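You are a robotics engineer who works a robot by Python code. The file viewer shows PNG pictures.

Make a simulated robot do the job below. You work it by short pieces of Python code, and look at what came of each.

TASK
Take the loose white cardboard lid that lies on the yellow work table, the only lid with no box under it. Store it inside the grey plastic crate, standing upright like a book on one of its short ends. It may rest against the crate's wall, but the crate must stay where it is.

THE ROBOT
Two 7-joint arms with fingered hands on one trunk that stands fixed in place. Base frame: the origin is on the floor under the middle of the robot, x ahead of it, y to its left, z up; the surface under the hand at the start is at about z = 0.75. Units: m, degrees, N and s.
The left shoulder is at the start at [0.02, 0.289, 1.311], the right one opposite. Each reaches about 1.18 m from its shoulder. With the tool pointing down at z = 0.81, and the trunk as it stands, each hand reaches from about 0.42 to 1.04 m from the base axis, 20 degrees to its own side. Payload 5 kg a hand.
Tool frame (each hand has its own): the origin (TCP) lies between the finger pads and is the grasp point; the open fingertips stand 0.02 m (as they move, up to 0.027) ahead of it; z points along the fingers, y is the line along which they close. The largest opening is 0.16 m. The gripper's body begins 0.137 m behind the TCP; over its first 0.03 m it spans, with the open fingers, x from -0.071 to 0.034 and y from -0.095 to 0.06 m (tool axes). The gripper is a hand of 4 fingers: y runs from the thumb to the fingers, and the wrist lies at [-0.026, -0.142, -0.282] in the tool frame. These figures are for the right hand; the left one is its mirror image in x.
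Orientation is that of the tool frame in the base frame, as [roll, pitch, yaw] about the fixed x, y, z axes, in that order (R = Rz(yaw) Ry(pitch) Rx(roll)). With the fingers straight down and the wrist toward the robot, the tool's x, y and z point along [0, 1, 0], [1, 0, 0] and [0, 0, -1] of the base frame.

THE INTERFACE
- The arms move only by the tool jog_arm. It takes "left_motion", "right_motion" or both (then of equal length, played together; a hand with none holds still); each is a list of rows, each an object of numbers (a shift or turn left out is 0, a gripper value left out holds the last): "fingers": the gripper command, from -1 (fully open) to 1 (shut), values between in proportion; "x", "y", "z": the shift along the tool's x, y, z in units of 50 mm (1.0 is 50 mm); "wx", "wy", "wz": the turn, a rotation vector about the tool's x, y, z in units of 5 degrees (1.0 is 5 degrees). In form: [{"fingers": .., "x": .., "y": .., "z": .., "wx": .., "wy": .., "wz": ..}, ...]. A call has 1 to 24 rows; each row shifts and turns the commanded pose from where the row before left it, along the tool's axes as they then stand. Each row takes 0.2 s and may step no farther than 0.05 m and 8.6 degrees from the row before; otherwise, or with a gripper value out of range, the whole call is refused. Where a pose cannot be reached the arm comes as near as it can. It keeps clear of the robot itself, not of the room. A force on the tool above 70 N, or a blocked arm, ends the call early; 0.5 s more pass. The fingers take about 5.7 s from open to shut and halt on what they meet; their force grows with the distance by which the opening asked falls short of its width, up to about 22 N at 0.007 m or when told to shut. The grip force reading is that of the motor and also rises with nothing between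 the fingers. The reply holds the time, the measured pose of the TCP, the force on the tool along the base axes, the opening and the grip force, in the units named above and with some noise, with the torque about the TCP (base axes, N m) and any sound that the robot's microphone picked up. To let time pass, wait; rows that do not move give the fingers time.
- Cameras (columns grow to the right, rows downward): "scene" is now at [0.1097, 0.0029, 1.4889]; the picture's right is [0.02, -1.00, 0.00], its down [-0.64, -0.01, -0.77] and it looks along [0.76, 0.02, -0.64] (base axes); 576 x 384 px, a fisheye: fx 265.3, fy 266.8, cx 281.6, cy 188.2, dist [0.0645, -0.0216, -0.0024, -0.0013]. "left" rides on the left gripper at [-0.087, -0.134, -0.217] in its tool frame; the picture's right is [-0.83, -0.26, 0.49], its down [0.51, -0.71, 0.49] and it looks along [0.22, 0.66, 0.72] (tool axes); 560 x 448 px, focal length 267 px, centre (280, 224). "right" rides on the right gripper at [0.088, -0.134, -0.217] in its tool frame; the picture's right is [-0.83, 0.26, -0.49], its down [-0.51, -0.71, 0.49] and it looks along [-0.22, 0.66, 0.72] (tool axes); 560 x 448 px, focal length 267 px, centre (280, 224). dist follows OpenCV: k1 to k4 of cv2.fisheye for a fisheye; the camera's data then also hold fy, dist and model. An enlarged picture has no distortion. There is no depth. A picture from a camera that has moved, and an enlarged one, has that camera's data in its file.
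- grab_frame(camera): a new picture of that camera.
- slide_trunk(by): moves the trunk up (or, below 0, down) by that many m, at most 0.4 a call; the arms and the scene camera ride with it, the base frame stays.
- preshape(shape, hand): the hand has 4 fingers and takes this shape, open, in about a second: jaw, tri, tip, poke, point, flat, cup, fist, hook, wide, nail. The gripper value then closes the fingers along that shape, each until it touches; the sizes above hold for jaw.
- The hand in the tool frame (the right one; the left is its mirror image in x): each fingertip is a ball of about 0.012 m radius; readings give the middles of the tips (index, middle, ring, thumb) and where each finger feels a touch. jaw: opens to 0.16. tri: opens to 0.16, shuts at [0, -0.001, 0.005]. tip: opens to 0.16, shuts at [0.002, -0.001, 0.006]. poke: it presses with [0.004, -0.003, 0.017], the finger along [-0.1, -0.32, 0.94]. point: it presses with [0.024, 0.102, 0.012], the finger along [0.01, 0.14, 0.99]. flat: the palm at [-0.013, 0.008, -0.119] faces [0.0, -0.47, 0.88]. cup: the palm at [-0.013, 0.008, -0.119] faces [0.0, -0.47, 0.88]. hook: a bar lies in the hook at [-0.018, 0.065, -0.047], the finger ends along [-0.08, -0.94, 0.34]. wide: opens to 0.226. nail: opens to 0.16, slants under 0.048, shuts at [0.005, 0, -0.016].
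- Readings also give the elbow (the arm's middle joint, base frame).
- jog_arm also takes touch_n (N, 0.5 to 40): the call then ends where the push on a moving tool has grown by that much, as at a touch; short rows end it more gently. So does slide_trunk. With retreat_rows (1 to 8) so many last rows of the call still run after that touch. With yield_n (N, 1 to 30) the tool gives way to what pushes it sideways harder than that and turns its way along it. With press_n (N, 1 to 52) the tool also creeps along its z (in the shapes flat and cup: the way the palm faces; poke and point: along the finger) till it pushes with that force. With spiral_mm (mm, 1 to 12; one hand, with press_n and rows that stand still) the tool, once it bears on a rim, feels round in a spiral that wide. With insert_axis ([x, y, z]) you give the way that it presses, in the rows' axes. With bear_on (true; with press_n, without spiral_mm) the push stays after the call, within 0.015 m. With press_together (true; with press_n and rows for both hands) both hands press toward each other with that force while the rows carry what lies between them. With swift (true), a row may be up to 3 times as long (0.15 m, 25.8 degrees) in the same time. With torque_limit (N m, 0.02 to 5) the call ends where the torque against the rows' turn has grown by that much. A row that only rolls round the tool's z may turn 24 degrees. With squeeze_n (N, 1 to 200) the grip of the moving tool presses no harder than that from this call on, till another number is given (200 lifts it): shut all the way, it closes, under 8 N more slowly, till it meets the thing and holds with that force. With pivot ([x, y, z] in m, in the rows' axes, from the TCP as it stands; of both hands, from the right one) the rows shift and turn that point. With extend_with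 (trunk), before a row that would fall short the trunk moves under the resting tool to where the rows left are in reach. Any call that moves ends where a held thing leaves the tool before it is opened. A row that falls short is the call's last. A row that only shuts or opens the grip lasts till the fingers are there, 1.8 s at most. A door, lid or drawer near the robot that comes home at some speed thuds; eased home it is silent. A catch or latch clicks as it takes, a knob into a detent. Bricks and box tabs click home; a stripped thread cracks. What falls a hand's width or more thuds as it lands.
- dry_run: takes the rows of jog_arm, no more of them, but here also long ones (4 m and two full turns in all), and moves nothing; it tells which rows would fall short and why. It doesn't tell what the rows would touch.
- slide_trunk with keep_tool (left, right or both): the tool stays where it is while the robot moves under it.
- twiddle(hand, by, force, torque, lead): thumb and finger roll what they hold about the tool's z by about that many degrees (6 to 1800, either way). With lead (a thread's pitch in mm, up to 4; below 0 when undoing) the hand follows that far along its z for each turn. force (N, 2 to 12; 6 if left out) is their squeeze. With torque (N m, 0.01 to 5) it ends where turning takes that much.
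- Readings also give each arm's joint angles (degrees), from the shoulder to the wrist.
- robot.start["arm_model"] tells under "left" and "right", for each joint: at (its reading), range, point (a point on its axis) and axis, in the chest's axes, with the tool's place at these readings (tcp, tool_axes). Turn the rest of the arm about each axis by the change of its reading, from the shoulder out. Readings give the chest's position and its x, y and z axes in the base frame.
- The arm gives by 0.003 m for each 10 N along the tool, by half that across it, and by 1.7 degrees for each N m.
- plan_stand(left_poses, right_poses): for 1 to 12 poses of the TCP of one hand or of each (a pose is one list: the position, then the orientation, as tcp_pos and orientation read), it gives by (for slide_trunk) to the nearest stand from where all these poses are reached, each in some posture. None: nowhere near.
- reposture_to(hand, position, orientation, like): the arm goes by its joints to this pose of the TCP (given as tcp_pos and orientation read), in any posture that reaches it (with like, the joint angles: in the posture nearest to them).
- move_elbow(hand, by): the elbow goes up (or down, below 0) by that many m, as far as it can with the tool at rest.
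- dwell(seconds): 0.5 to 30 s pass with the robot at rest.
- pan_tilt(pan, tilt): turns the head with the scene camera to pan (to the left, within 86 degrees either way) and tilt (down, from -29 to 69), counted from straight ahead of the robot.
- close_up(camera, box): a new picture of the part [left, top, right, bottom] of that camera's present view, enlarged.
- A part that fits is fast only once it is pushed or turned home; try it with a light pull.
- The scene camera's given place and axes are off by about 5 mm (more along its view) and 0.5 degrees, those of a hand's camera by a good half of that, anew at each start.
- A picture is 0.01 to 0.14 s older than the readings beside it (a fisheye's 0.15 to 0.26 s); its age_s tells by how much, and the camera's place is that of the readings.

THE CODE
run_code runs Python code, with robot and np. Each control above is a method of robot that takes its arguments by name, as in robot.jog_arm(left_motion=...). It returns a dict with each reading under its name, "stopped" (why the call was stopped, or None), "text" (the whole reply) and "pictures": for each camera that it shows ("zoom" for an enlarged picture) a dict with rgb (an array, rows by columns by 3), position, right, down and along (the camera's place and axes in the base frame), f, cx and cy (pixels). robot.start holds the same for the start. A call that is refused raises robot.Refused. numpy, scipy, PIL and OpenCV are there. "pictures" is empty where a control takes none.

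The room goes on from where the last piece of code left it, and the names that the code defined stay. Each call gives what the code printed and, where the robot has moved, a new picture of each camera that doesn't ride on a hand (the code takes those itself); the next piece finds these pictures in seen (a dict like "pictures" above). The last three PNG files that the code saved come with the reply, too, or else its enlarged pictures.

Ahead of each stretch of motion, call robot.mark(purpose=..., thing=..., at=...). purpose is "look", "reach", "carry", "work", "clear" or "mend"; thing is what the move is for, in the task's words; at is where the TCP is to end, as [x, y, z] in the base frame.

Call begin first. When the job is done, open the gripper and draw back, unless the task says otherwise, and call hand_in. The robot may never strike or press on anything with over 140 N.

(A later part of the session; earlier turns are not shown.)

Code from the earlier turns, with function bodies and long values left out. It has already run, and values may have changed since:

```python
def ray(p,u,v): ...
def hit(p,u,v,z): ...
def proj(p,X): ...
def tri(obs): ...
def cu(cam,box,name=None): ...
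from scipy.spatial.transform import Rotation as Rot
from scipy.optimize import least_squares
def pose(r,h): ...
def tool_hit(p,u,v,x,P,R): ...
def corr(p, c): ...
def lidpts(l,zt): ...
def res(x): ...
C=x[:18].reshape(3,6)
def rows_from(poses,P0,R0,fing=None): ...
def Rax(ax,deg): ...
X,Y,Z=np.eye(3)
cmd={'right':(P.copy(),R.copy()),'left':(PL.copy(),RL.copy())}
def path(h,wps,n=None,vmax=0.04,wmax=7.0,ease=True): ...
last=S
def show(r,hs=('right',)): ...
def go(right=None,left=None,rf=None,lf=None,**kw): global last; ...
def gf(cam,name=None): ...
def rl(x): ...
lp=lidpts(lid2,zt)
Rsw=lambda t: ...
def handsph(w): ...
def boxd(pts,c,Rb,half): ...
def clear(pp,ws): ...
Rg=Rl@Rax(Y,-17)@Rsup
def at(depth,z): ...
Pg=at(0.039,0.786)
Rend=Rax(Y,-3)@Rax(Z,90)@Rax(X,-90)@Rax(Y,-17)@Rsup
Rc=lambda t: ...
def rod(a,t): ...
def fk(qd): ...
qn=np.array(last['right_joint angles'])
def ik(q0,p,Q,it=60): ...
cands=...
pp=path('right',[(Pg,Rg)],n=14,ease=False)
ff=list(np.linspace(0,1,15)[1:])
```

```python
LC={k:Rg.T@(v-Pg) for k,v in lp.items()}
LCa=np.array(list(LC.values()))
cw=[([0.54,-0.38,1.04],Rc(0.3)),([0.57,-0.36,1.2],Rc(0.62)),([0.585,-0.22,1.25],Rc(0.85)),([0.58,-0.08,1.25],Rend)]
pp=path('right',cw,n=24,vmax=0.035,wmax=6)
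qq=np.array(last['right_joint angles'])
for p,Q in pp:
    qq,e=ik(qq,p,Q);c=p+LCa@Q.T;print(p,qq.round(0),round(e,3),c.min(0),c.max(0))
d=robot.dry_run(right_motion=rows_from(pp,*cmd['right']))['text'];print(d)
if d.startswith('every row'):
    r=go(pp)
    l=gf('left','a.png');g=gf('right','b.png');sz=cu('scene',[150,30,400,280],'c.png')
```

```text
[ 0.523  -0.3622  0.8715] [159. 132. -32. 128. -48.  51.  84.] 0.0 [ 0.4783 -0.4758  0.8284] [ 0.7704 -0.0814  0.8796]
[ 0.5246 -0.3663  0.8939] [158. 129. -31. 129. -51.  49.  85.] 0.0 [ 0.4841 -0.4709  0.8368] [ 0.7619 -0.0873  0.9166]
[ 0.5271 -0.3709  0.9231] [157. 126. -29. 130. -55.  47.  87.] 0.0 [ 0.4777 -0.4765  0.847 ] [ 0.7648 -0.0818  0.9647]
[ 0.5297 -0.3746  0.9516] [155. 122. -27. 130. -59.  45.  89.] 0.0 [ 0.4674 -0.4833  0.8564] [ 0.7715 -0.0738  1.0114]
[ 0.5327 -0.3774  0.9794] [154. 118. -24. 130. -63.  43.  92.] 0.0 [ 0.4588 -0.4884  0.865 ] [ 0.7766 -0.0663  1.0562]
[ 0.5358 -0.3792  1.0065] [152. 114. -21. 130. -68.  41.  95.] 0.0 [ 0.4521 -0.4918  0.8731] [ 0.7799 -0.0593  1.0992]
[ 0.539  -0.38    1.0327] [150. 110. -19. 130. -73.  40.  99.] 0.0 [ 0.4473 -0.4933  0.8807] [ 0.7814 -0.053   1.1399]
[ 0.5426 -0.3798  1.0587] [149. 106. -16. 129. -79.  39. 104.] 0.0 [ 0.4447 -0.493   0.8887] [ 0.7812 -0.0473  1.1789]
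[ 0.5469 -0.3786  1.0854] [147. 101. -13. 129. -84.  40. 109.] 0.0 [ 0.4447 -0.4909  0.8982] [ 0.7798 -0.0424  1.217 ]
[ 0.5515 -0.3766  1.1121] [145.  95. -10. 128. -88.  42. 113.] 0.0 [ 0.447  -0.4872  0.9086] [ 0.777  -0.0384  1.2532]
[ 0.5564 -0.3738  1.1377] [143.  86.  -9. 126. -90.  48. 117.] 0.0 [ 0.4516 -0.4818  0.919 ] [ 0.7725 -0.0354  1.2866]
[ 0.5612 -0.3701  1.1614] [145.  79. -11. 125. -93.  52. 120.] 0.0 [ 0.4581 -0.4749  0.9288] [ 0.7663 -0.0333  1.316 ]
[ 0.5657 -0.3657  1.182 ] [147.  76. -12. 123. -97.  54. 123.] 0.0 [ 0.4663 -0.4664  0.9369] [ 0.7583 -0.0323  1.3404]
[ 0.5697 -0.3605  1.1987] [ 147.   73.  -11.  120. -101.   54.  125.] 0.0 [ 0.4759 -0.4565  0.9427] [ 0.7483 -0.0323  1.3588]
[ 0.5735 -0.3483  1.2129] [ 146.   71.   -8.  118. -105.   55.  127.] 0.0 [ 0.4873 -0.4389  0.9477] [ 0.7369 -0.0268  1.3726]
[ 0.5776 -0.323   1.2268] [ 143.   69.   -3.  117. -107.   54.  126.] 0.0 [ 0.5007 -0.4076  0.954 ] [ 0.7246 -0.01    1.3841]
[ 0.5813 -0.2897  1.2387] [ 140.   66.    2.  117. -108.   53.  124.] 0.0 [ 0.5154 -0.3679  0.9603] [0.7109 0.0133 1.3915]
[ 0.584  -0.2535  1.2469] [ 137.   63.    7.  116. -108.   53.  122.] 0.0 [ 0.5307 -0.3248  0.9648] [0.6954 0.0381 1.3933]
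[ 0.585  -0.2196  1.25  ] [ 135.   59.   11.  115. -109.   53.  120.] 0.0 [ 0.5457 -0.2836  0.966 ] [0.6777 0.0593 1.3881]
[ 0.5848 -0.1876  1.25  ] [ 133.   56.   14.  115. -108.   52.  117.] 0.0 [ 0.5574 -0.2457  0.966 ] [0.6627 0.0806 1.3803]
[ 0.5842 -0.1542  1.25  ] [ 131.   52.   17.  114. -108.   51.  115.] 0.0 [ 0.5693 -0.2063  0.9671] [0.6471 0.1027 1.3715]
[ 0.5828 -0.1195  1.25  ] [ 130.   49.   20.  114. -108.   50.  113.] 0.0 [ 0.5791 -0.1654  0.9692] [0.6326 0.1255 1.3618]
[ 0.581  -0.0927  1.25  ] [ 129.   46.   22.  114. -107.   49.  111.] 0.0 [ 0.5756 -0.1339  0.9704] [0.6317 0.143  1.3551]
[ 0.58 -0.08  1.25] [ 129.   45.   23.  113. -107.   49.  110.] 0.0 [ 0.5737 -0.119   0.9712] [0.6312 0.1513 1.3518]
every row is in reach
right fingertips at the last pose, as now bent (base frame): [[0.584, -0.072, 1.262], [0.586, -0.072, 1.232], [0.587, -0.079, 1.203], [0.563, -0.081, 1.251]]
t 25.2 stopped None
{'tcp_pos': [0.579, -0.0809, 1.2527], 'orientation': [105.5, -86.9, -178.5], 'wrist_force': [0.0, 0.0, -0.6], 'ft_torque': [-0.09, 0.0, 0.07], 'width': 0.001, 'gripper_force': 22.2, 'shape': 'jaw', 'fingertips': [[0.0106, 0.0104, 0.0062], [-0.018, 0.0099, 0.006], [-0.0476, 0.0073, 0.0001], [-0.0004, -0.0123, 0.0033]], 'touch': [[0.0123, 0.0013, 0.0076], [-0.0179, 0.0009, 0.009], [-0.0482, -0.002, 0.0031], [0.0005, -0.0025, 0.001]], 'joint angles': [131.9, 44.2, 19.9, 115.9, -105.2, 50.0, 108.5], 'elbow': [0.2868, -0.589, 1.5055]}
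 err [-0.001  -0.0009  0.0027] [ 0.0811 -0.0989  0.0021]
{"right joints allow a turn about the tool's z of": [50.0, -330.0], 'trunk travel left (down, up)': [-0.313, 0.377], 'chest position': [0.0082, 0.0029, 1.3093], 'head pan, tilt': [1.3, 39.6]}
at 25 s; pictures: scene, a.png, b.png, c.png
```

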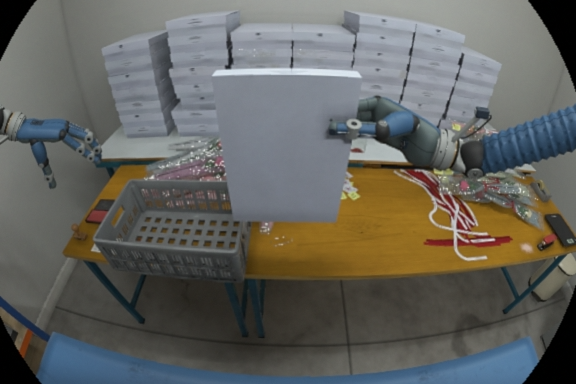

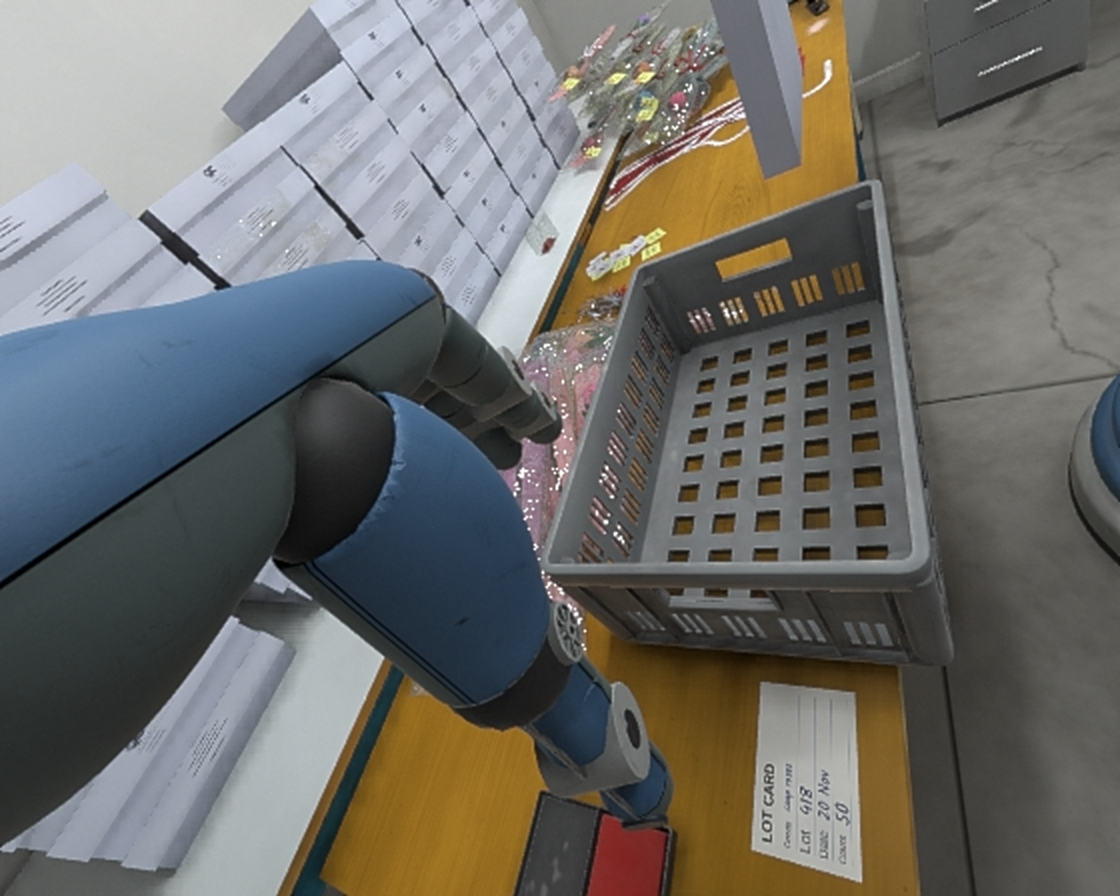

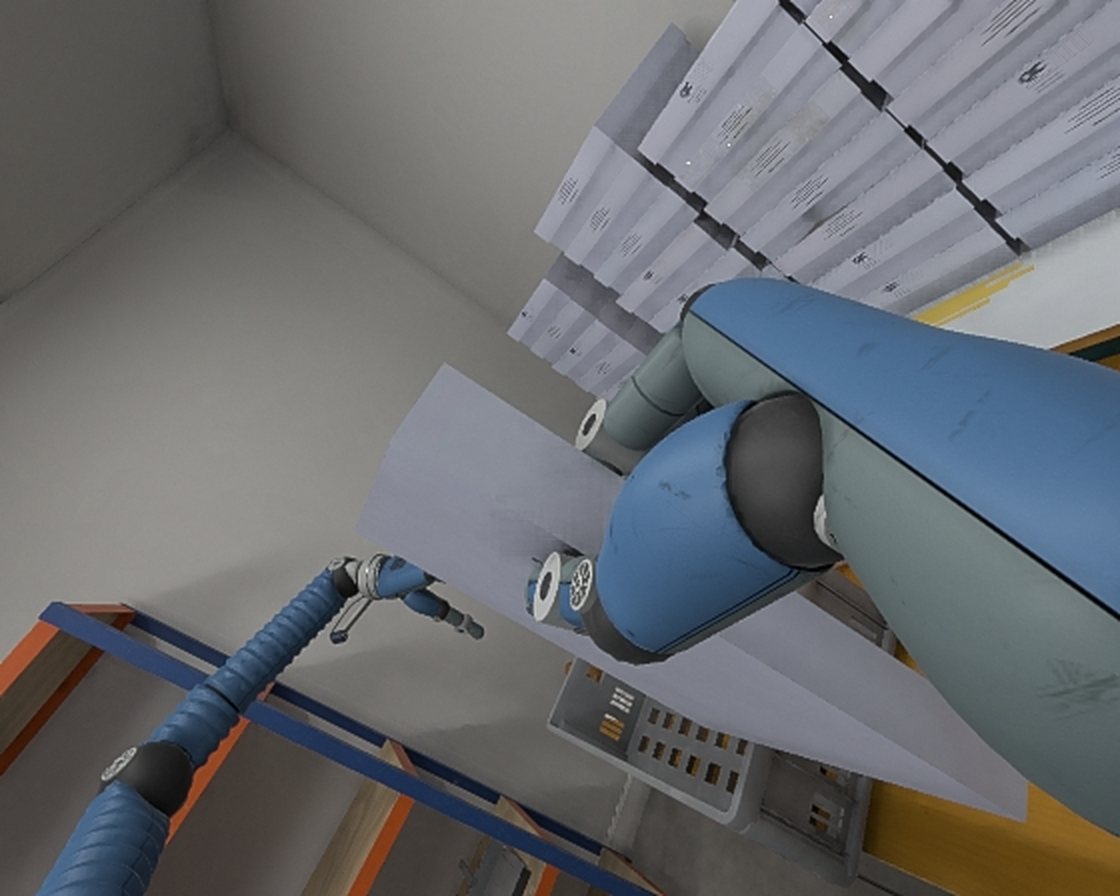

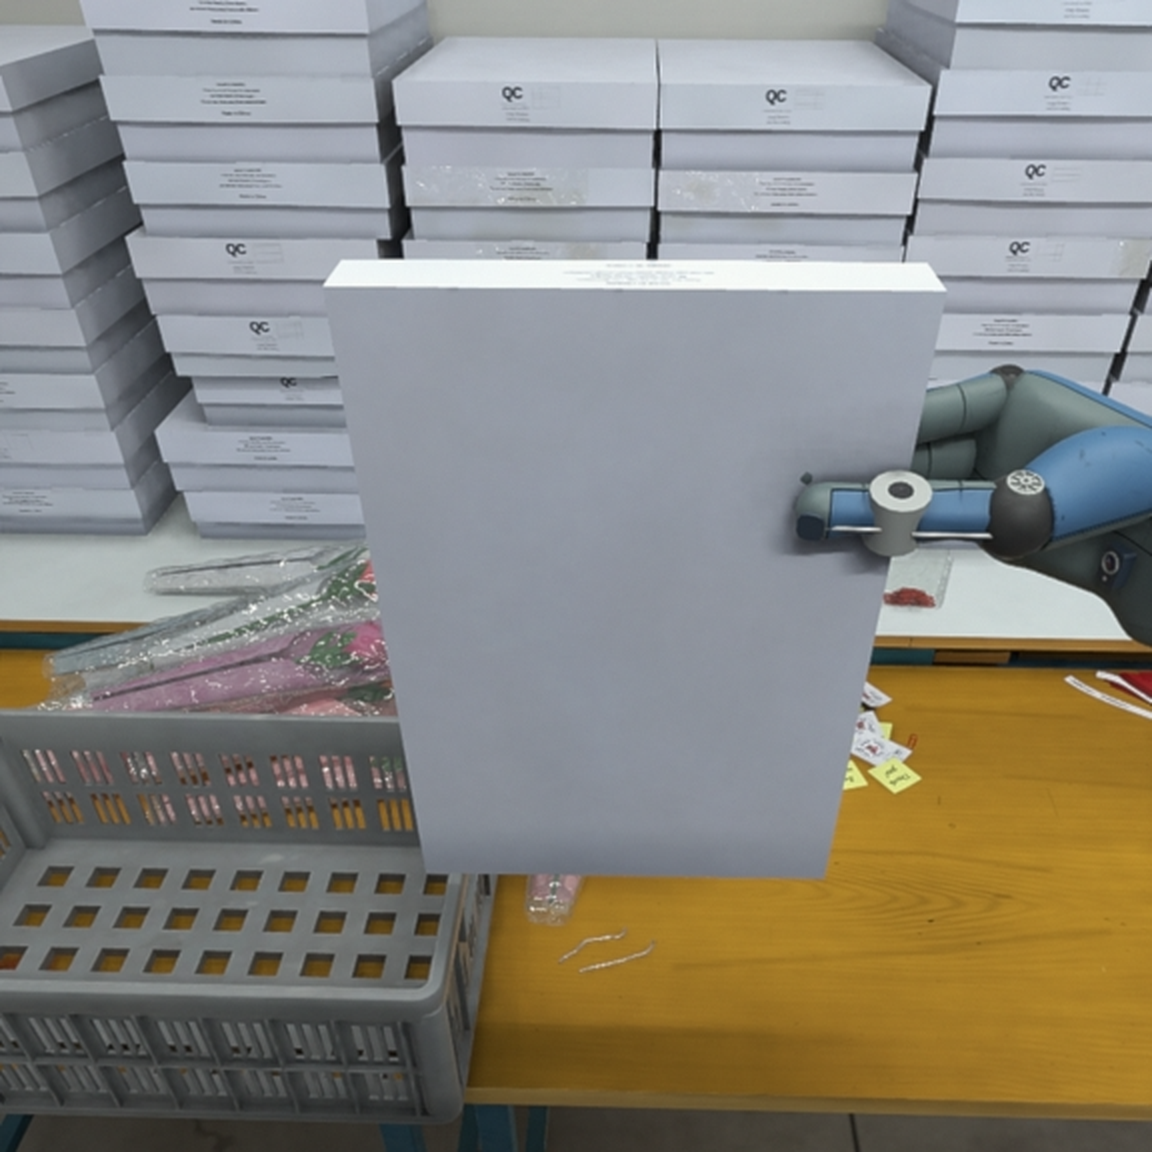

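```python
# lid frame: x = closed face -> open side, y = along short edge (to the left), z = long axis up; origin at the middle of the closed face's bottom edge
Wd,Lg,Hh=0.270,0.379,0.038
LM=dict(NL=[0,-Wd/2,0],FL=[0,Wd/2,0],NR=[0,-Wd/2,Lg],FR=[0,Wd/2,Lg])
LM={k:np.array(v,float) for k,v in LM.items()}
for k in list(LM): LM[k+'b']=LM[k]+[Hh,0,0]
def fitlid(ob,x0):
    def f(x):
        Q=Rot.from_rotvec(x[3:]).as_matrix()
        return np.concatenate([(proj(p,x[:3]+Q@LM[k])-[u/2,v/2])/p['f']*1000*w for k,p,u,v,w in ob])
    s=least_squares(f,np.r_[x0,0,0,0]);print('lid',s.x[:3],np.degrees(s.x[3:]),s.fun.round(1));return s.x[:3],Rot.from_rotvec(s.x[3:]).as_matrix()
sc,gc,lc=corr(sz,C[0]),corr(g,C[1]),corr(l,C[2])
obS=[('FR',sc,324,285,1),('NR',sc,946,291,1),('NL',sc,826,879,1),('FL',sc,426,872,1),('FRb',sc,339,260,1),('NRb',sc,930,263,1)]
obR=[('NRb',gc,445,363,.4),('NR',gc,391,438,.4),('FR',gc,357,525,.4),('NL',gc,1027,822,.4)]
obL=[('FL',lc,801,164,.3),('FLb',lc,765,179,.3)]
fitlid(obS,[0.59,0.015,0.97]);fitlid(obR,[0.59,0.015,0.97])
lo,lQ=fitlid(obS+obR+obL,[0.59,0.015,0.97])
Pm,Rm=pose(last,'right')
lo_t=Rm.T@(lo-Pm);lQ_t=Rm.T@lQ
cz=cu('left',[380,80,490,310],'a.png')
print(hit(sc,0,980/2,0.918),hit(sc,420/2,986/2,0.918))
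```

```text
lid [0.5802 0.012  0.9705] [-0.0361 -0.8917  0.2885] [-2.1  0.7  1.4 -0.8 -0.5 -0.   0.2  0.   2.3 -0.4 -1.3  0.5]
lid [0.5863 0.0157 0.9703] [ 0.2475 -1.2581 -0.9353] [-1.2  0.3  1.1 -0.2 -0.3 -0.3  0.1  0.1]
lid [0.5815 0.013  0.9704] [ 0.1009 -0.9774  0.3481] [-2.1 -0.1  0.4 -0.2 -2.4 -1.1 -1.1 -1.4  2.1 -1.3 -2.2  0.9 -1.2 -0.9
  0.8 -2.  -3.2  4.2  4.2  4.  -2.1  2.1 -2.2  1.8]
[0.5213 0.4318 0.918 ] [0.5246 0.148  0.918 ]
at 25 s; pictures: a.png
```

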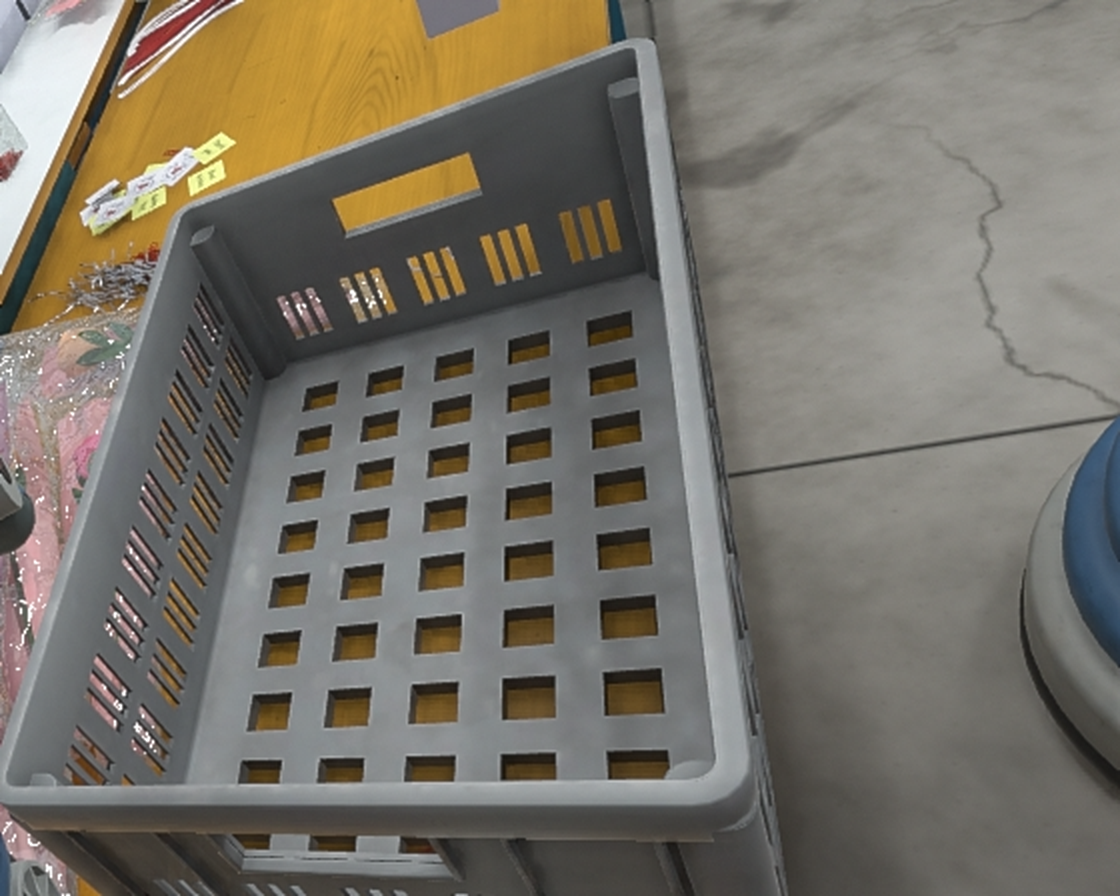

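```python
def tool_for(o,Q):
    Rt=Q@lQ_t.T;return np.array(o)-Rt@lo_t,Rt
Qf=Rax(Y,-4.5)
cw=[tool_for([0.578,0.26,0.965],Rax(Y,-2.5)),tool_for([0.568,0.35,0.925],Rax(Y,-3.5)),tool_for([0.551,0.355,0.785],Qf)]
pp=path('right',cw,vmax=0.03)
for p,Q in pp:
    c=np.array([p+Q@(lo_t+lQ_t@v) for v in LM.values()]);print(p,c.min(0),c.max(0))
d=robot.dry_run(right_motion=rows_from(pp,*cmd['right']))['text'];print(d)
robot.mark(purpose='carry',thing='white cardboard lid',at=tool_for([0.537,0.355,0.761],Qf)[0].tolist())
if d.startswith('every row'):
    r=go(pp)
    l=cu('left',[290,0,560,330],'a.png');g=gf('right','b.png');sz=cu('scene',[85,130,265,310],'c.png')
```

```text
[ 0.58   -0.0694  1.25  ] [ 0.5753 -0.1111  0.9675] [0.6211 0.1593 1.3471]
[ 0.5797 -0.047   1.25  ] [ 0.5749 -0.0886  0.9675] [0.6215 0.1817 1.3472]
[ 0.579  -0.0174  1.2499] [ 0.5741 -0.0591  0.9674] [0.6217 0.2112 1.3472]
[0.578  0.0116 1.2497] [ 0.5729 -0.03    0.9672] [0.6215 0.2402 1.3471]
[0.5766 0.0402 1.2495] [ 0.5713 -0.0014  0.967 ] [0.6211 0.2688 1.347 ]
[0.575  0.0684 1.2492] [0.5695 0.0268 0.9667] [0.6203 0.297  1.3468]
[0.5731 0.0962 1.2488] [0.5675 0.0546 0.9664] [0.6193 0.3247 1.3465]
[0.571  0.1237 1.2483] [0.5653 0.082  0.9659] [0.6181 0.3521 1.3461]
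[0.5688 0.1508 1.2477] [0.5629 0.1092 0.9654] [0.6168 0.3792 1.3456]
[0.5663 0.1785 1.2462] [0.5602 0.1369 0.964 ] [0.6154 0.4069 1.3443]
[0.5625 0.2113 1.2381] [0.5558 0.1697 0.9559] [0.6129 0.4397 1.3363]
[0.5577 0.2409 1.2245] [0.5506 0.1993 0.9424] [0.6096 0.4693 1.3229]
[0.553  0.2563 1.2087] [0.5453 0.2147 0.9266] [0.6062 0.4847 1.3072]
[0.5486 0.2583 1.1905] [0.5407 0.2167 0.9084] [0.6029 0.4867 1.2891]
[0.5443 0.2597 1.167 ] [0.536  0.2181 0.885 ] [0.5995 0.4881 1.2657]
[0.5399 0.2607 1.1388] [0.5313 0.2191 0.8569] [0.5961 0.4891 1.2376]
[0.5355 0.2614 1.1065] [0.5265 0.2198 0.8246] [0.5927 0.4898 1.2054]
[0.5322 0.2616 1.0798] [0.5229 0.22   0.798 ] [0.5901 0.49   1.1788]
[0.5306 0.2616 1.0668] [0.5213 0.22   0.785 ] [0.5889 0.49   1.1658]
every row is in reach
right fingertips at the last pose, as now bent (base frame): [[0.534, 0.27, 1.08], [0.538, 0.27, 1.05], [0.54, 0.263, 1.021], [0.514, 0.261, 1.067]]
t 30.3 stopped None
{'tcp_pos': [0.5275, 0.2613, 1.0677], 'orientation': [108.9, -83.5, 177.8], 'wrist_force': [-0.4, 0.6, 0.1], 'ft_torque': [-0.1, 0.0, 0.01], 'width': 0.0007, 'gripper_force': 21.6, 'shape': 'jaw', 'fingertips': [[0.0111, 0.0104, 0.0057], [-0.018, 0.0099, 0.006], [-0.048, 0.0066, -0.0013], [-0.0004, -0.0123, 0.0033]], 'touch': [[0.0119, 0.0024, 0.0091], [-0.0181, -0.0002, 0.0085], [-0.0484, -0.003, 0.0019], [-0.0001, -0.0032, 0.0007]], 'joint angles': [99.3, 7.3, 39.8, 106.2, -61.9, 56.9, 62.8], 'elbow': [0.4644, -0.3256, 1.3563]}
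 err [-0.0031 -0.0003  0.0009] [-0.2189  0.1266  0.0346]
{"right joints allow a turn about the tool's z of": [210.0, -310.0], 'trunk travel left (down, up)': [-0.313, 0.377], 'chest position': [0.0091, 0.0077, 1.3104], 'head pan, tilt': [1.3, 39.6]}
at 30 s; pictures: scene, a.png, b.png, c.png
```

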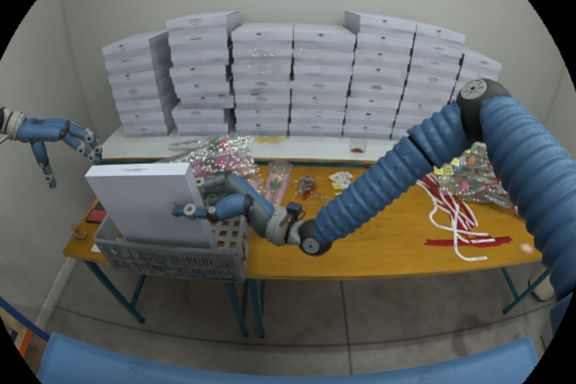

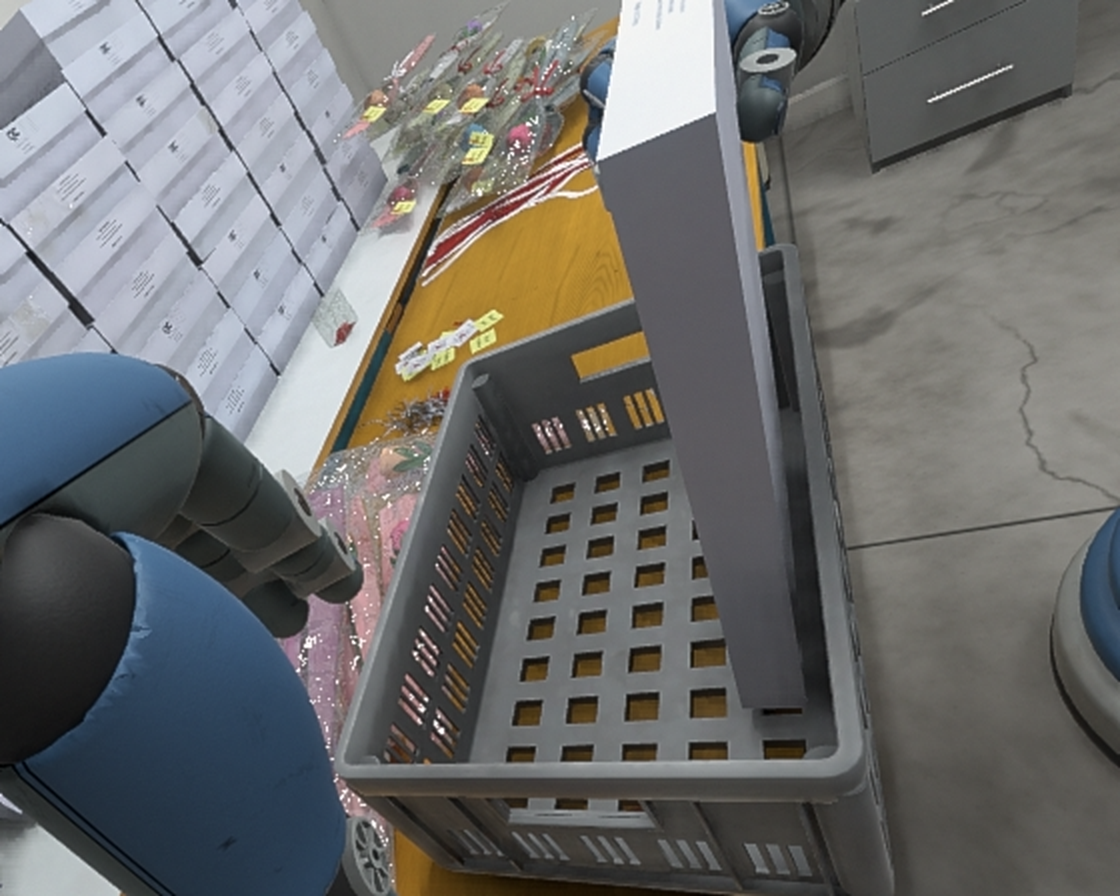

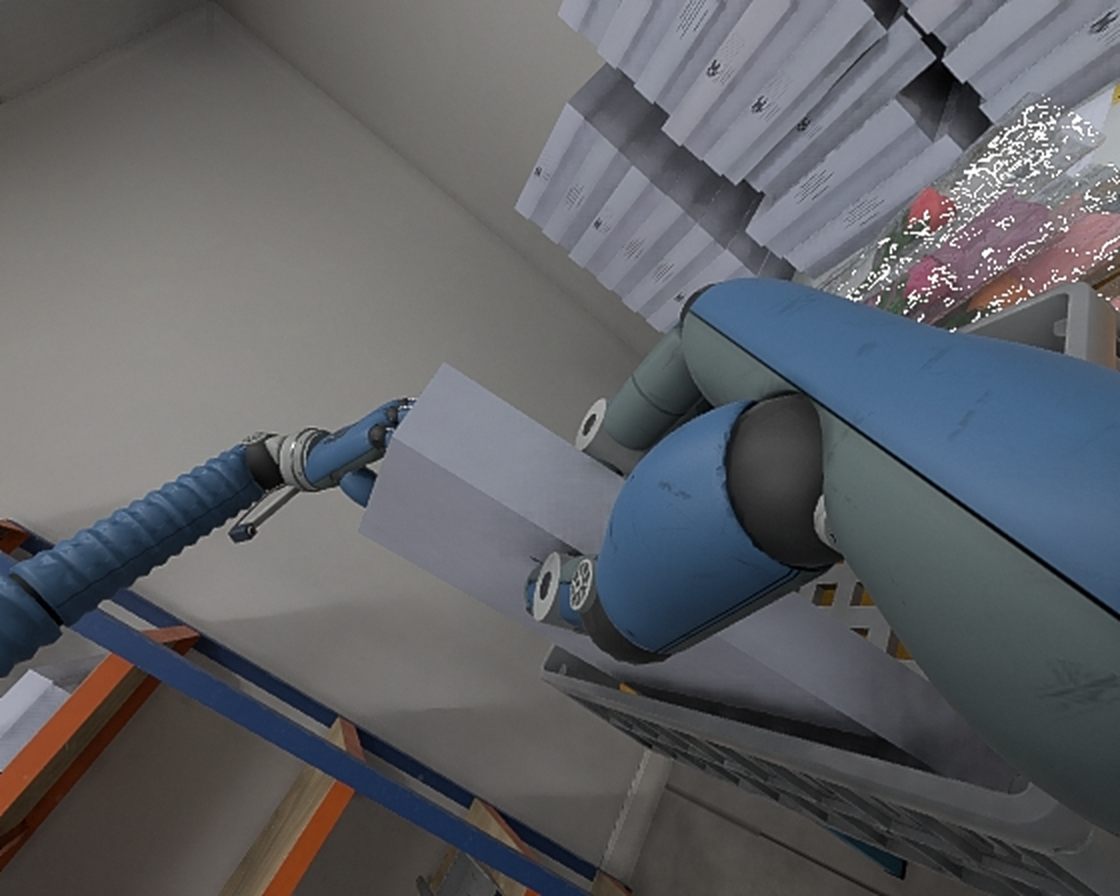

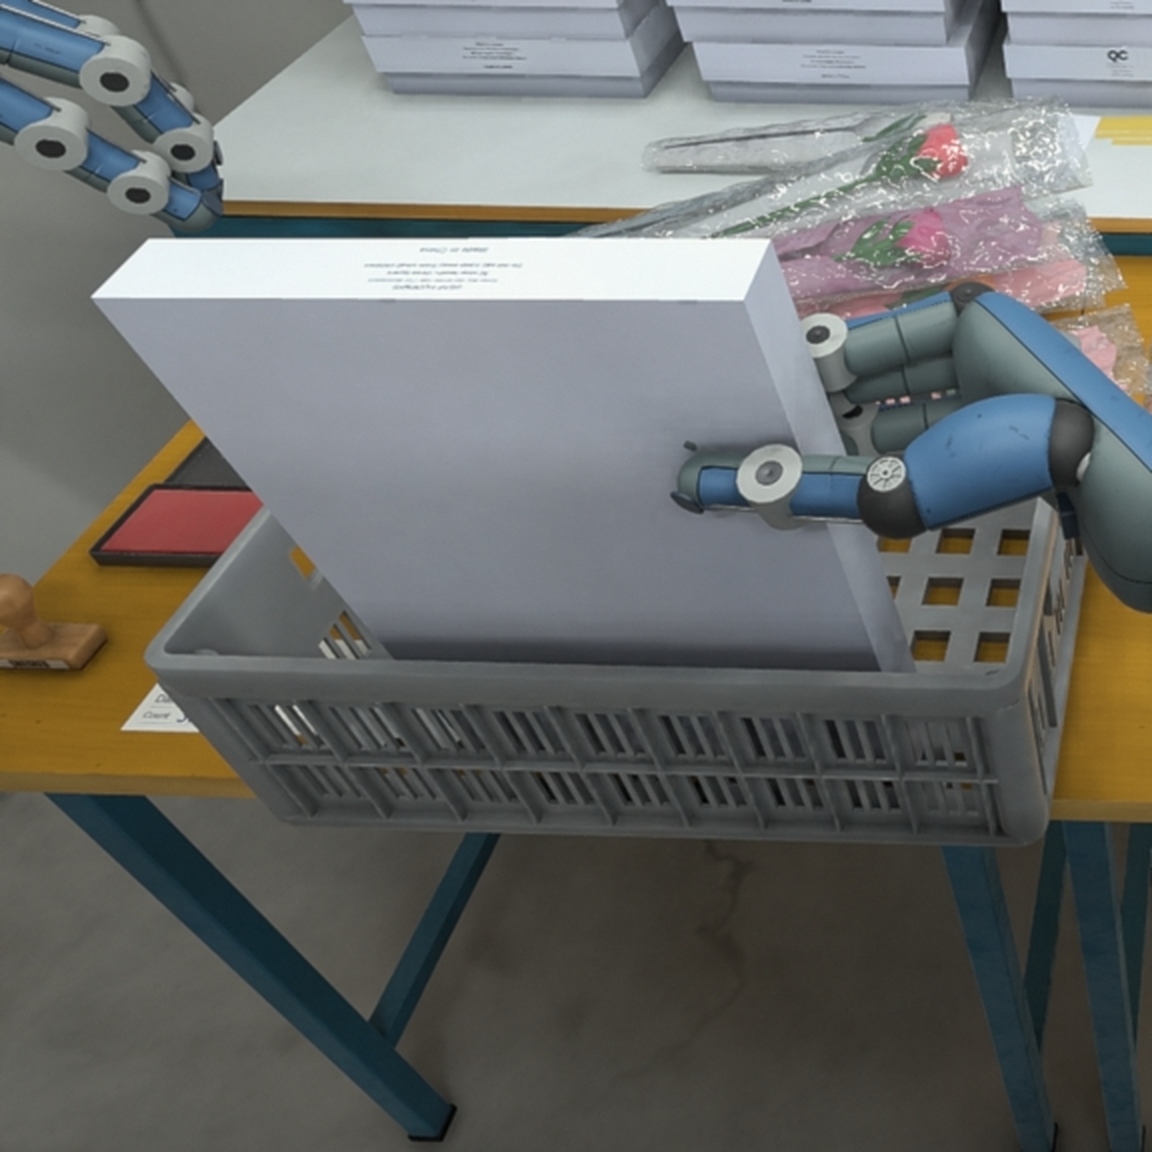

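```python
sc,gc,lc=corr(sz,C[0]),corr(g,C[1]),corr(l,C[2])
obS=[('FR',sc,91,297,1),('NR',sc,743,302,1),('FRb',sc,149,238,1),('NRb',sc,770,240,1)]
obR=[('NRb',gc,445,363,.4),('NR',gc,391,438,.4),('FR',gc,357,527,.4)]
obL=[('FL',lc,805,707,.5),('FLb',lc,742,708,.5),('FR',lc,716,111,.5),('FRb',lc,596,161,.5)]
lo,lQ=fitlid(obS+obR+obL,[0.55,0.355,0.785])
Pm,Rm=pose(last,'right');print('by hand',Pm+Rm@lo_t,np.degrees(Rot.from_matrix(Rm@lQ_t).as_rotvec()))
lo2,lQ2=fitlid(obL+[(k,p,u,v,0.15) for k,p,u,v,w in obS],[0.55,0.355,0.785])
print('rim inner (left cam)',[hit(lc,u/2,v/2,0.916) for u,v in ((783,262),(838,735))])
print('rim inner (scene)',[hit(sc,u/2,v/2,0.918) for u,v in ((395,659),(880,671))])
print('face at rim',[lo+lQ@[0,s,0.13] for s in(-.135,.135)],[lo2+lQ2@[0,s,0.13] for s in(-.135,.135)])
cz=cu('left',[400,150,490,300],'a.png')
```

```text
lid [0.5456 0.3498 0.786 ] [-0.7879 -4.0295 -0.0347] [-0.4  0.1  0.6  1.1 -0.1  0.6  0.5  3.  -2.2 -1.7 -0.6 -3.1 -1.6  3.3
  0.4  1.2 -0.5  1.3 -1.4  0.6 -0.3  0.2]
by hand [0.5472 0.3536 0.7855] [-0.2174 -4.3734  0.0432]
lid [0.546  0.3484 0.7867] [-1.0257 -4.0793  0.1585] [ 0.4 -0.1 -0.5  0.1 -0.4  0.1  0.5 -0.2 -0.2  0.1  0.  -0.2 -0.2  0.1
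 -0.   0.1]
rim inner (left cam) [array([0.521 , 0.1593, 0.916 ]), array([0.521 , 0.5802, 0.916 ])]
rim inner (scene) [array([0.5231, 0.4689, 0.918 ]), array([0.5233, 0.2092, 0.918 ])]
face at rim [array([0.5364, 0.2166, 0.9176]), array([0.5367, 0.4866, 0.9138])] [array([0.537 , 0.2157, 0.9188]), array([0.5364, 0.4857, 0.9139])]
at 30 s; pictures: a.png
```

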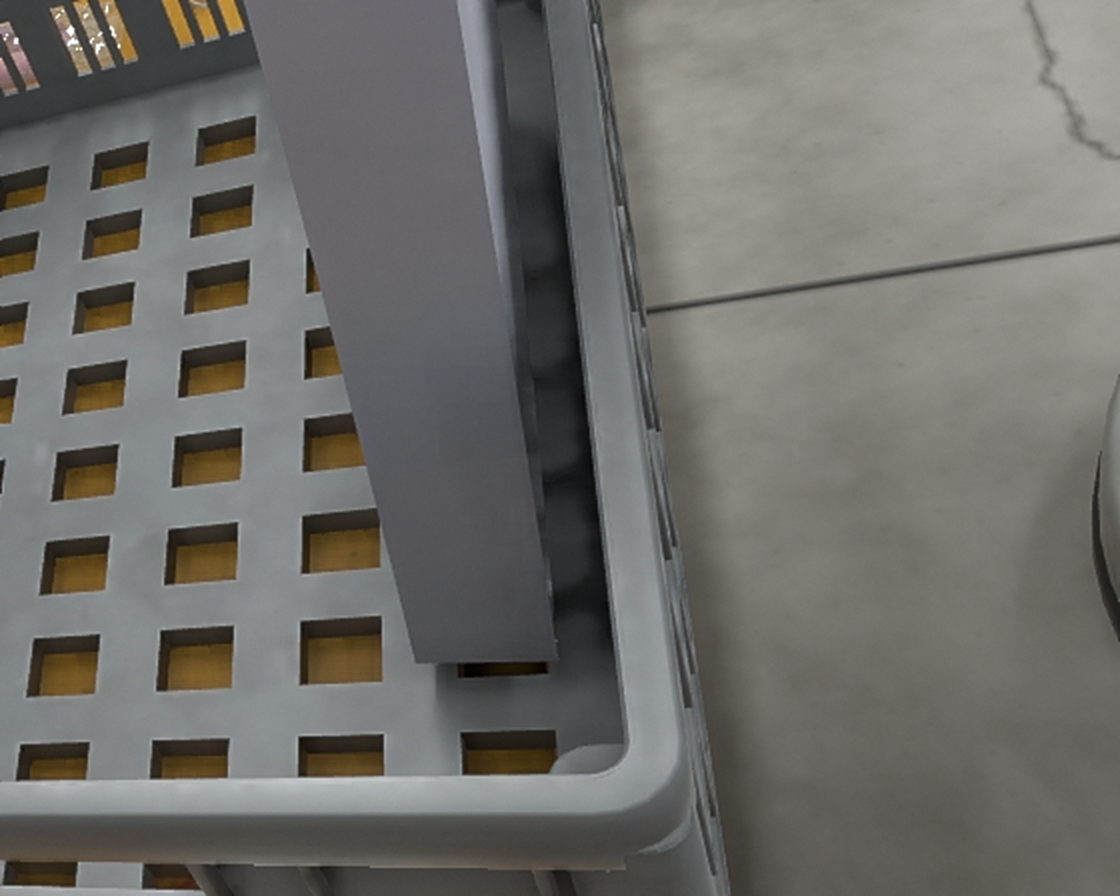

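```python
p0,Q0=cmd['right'];Q1=Rax(X,0.5)@Q0
pp=[(p0+[-0.005,0,-0.006],Rax(X,0.25)@Q0),(p0+[-0.009,0,-0.012],Q1),(p0+[-0.0105,0,-0.017],Q1)]+[(p0+[-0.0105,0,-0.017-0.0015*i],Q1) for i in range(1,11)]
r=go(pp,touch_n=2.0)
l=cu('left',[290,0,560,330],'a.png');cz=cu('left',[400,150,490,300],'b.png');sz=cu('scene',[85,130,265,310],'c.png');g=gf('right')
```

```text
t 33.4 stopped stopped in row 12 (right hand): the force on the tool changed by as much as was asked; the commanded pose now lies on the row's line, as far along as the tool got
{'tcp_pos': [0.5176, 0.2603, 1.0421], 'orientation': [102.0, -83.2, -175.4], 'wrist_force': [-0.1, -0.8, 0.7], 'ft_torque': [0.05, 0.02, 0.04], 'width': 0.0007, 'gripper_force': 22.3, 'shape': 'jaw', 'fingertips': [[0.0111, 0.0104, 0.0057], [-0.018, 0.0099, 0.006], [-0.049, 0.007, -0.0016], [0.0015, -0.0124, 0.0039]], 'touch': [[0.0122, 0.0014, 0.0085], [-0.0193, 0.0001, 0.0086], [-0.0487, -0.0027, 0.0015], [-0.0002, -0.0033, 0.0019]], 'joint angles': [96.0, 6.5, 39.0, 104.8, -63.3, 59.0, 61.8], 'elbow': [0.4684, -0.3171, 1.3291]}
 err [0. 0. 0.] [0. 0. 0.]
{"right joints allow a turn about the tool's z of": [210.0, -310.0], 'trunk travel left (down, up)': [-0.313, 0.377], 'chest position': [0.0091, 0.0076, 1.3103], 'head pan, tilt': [1.3, 39.6], 'stopped in row 12 (right hand)': "the force on the tool changed by as much as was asked; the commanded pose now lies on the row's line, as far along as the tool got"}
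at 33 s; pictures: scene, a.png, b.png, c.png
```

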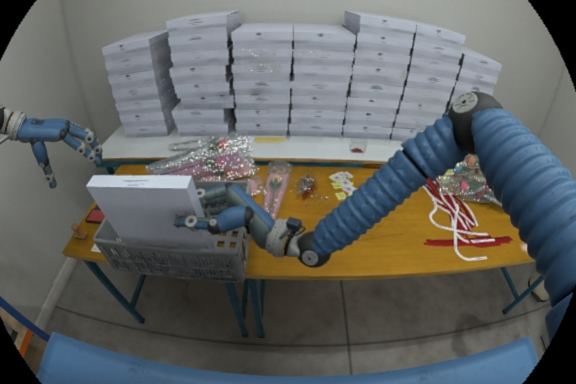

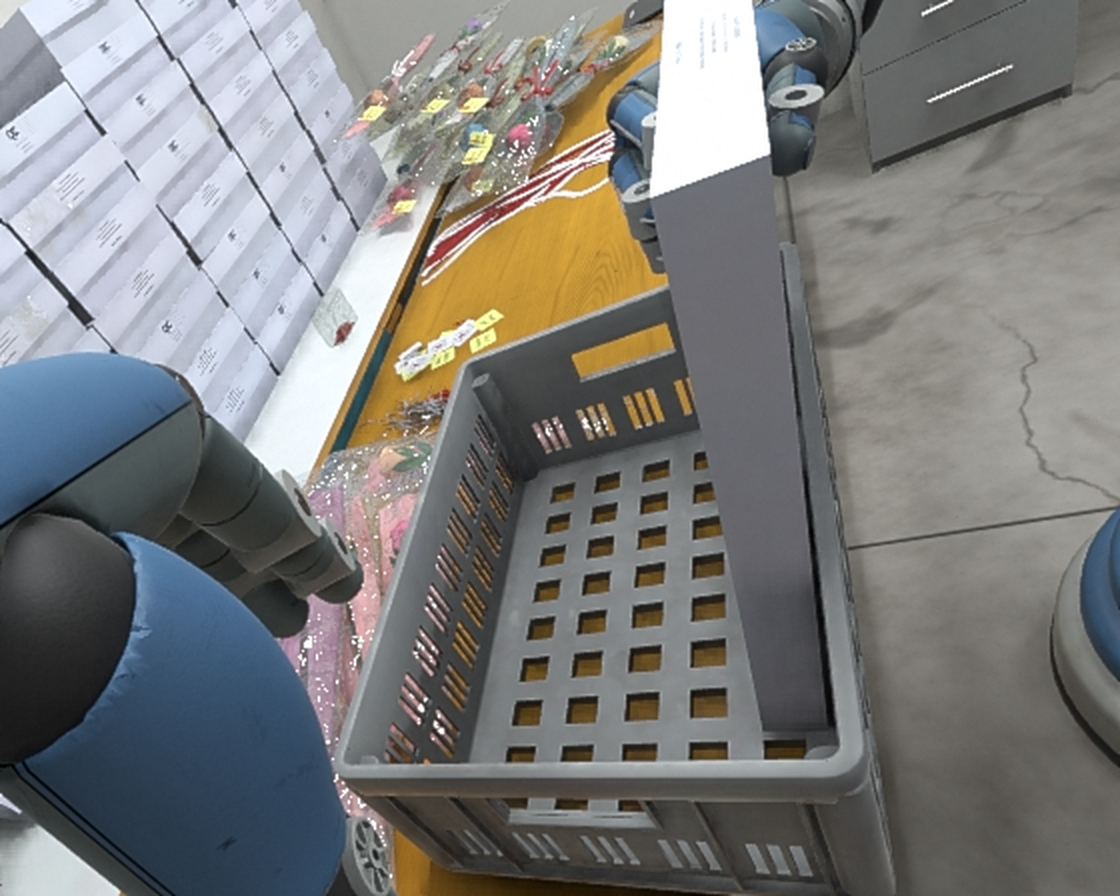

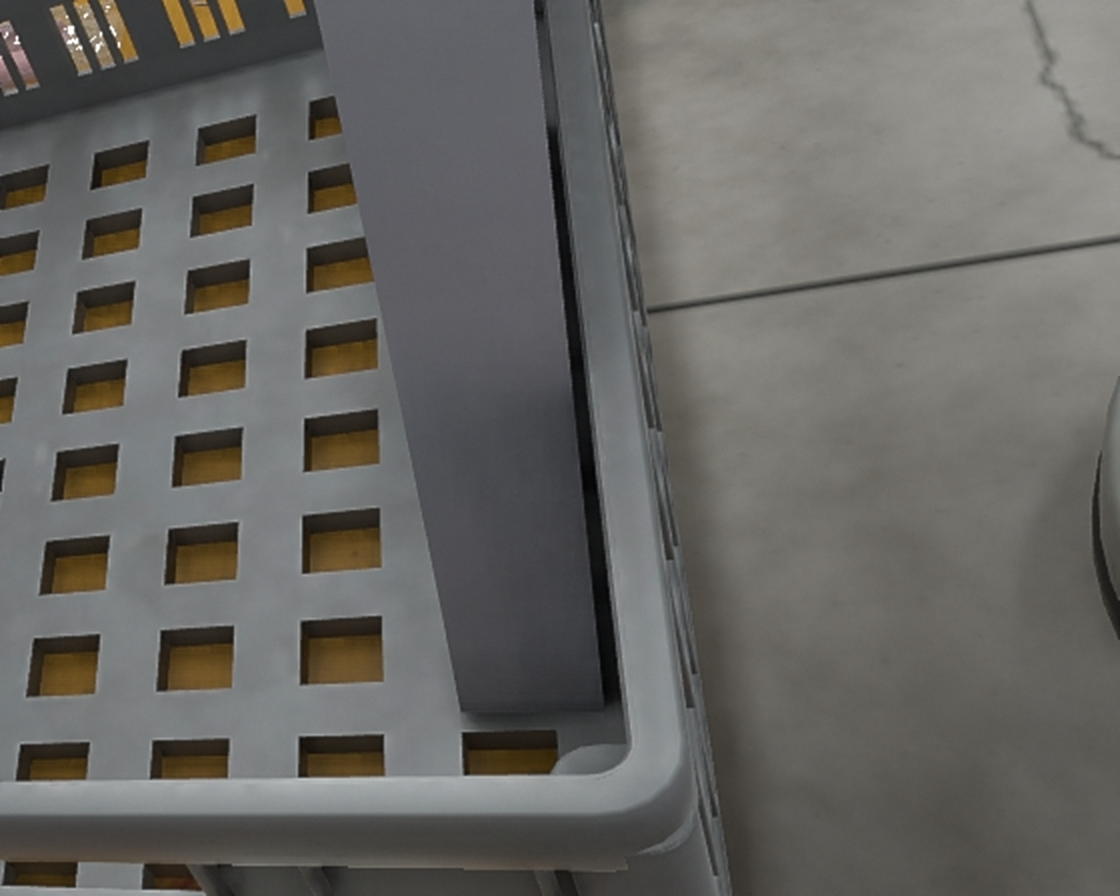

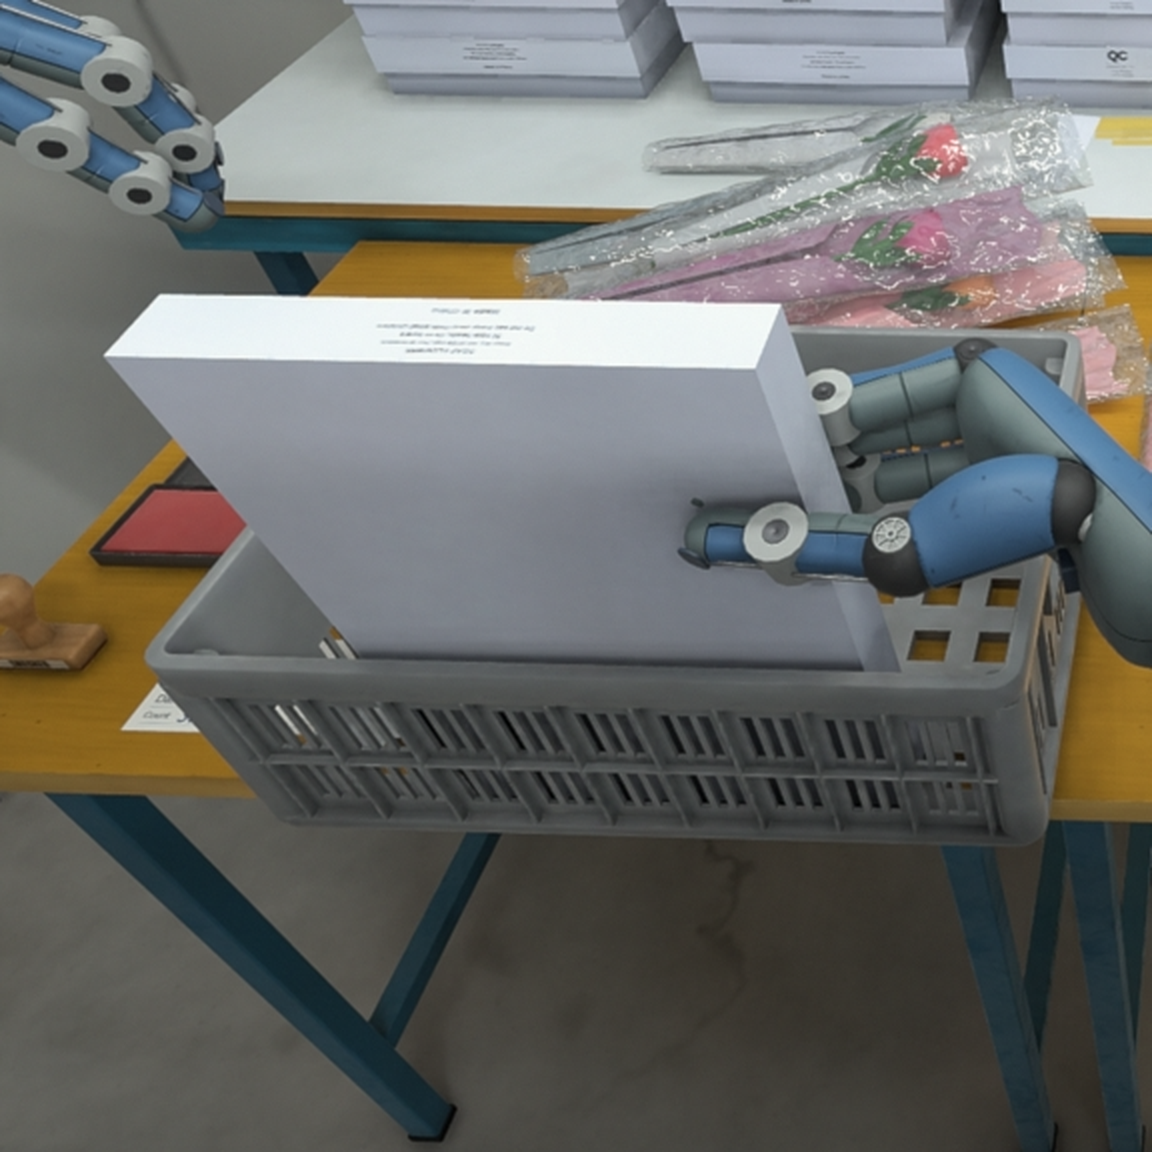

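```python
p0,Q0=cmd['right']
robot.mark(purpose='clear',thing='white cardboard lid',at=(p0+[0.013,-0.2,0.05]).tolist())
n=16
ff=list(np.linspace(1,-0.125,n+1)[1:])
pp=[(p0+np.array([0.013,-0.008,0.001])*max(0,(i-5)/(n-6)),Q0) for i in range(n)]
r=go(pp,rf=ff)
l=cu('left',[290,0,560,330],'a.png');g=gf('right','b.png');sz=cu('scene',[85,130,265,310],'c.png')
```

```text
t 38.6 stopped None
{'tcp_pos': [0.5302, 0.2529, 1.0418], 'orientation': [102.9, -83.2, -176.3], 'wrist_force': [0.3, -0.8, 0.0], 'ft_torque': [-0.02, -0.04, 0.02], 'width': 0.0894, 'gripper_force': 0.0, 'shape': 'jaw', 'fingertips': [[0.0113, 0.0562, 0.0067], [-0.0198, 0.0563, 0.0066], [-0.0491, 0.0567, 0.0007], [-0.0004, -0.0579, 0.004]], 'joint angles': [96.3, 7.2, 38.6, 103.8, -64.7, 58.5, 63.7], 'elbow': [0.4669, -0.3226, 1.3337]}
 err [-0.0004  0.0006 -0.0013] [-0.1063 -0.0077 -0.0063]
{"right joints allow a turn about the tool's z of": [200.0, -310.0], 'trunk travel left (down, up)': [-0.313, 0.377], 'chest position': [0.0091, 0.0076, 1.3103], 'head pan, tilt': [1.3, 39.6]}
at 39 s; pictures: scene, a.png, b.png, c.png
```

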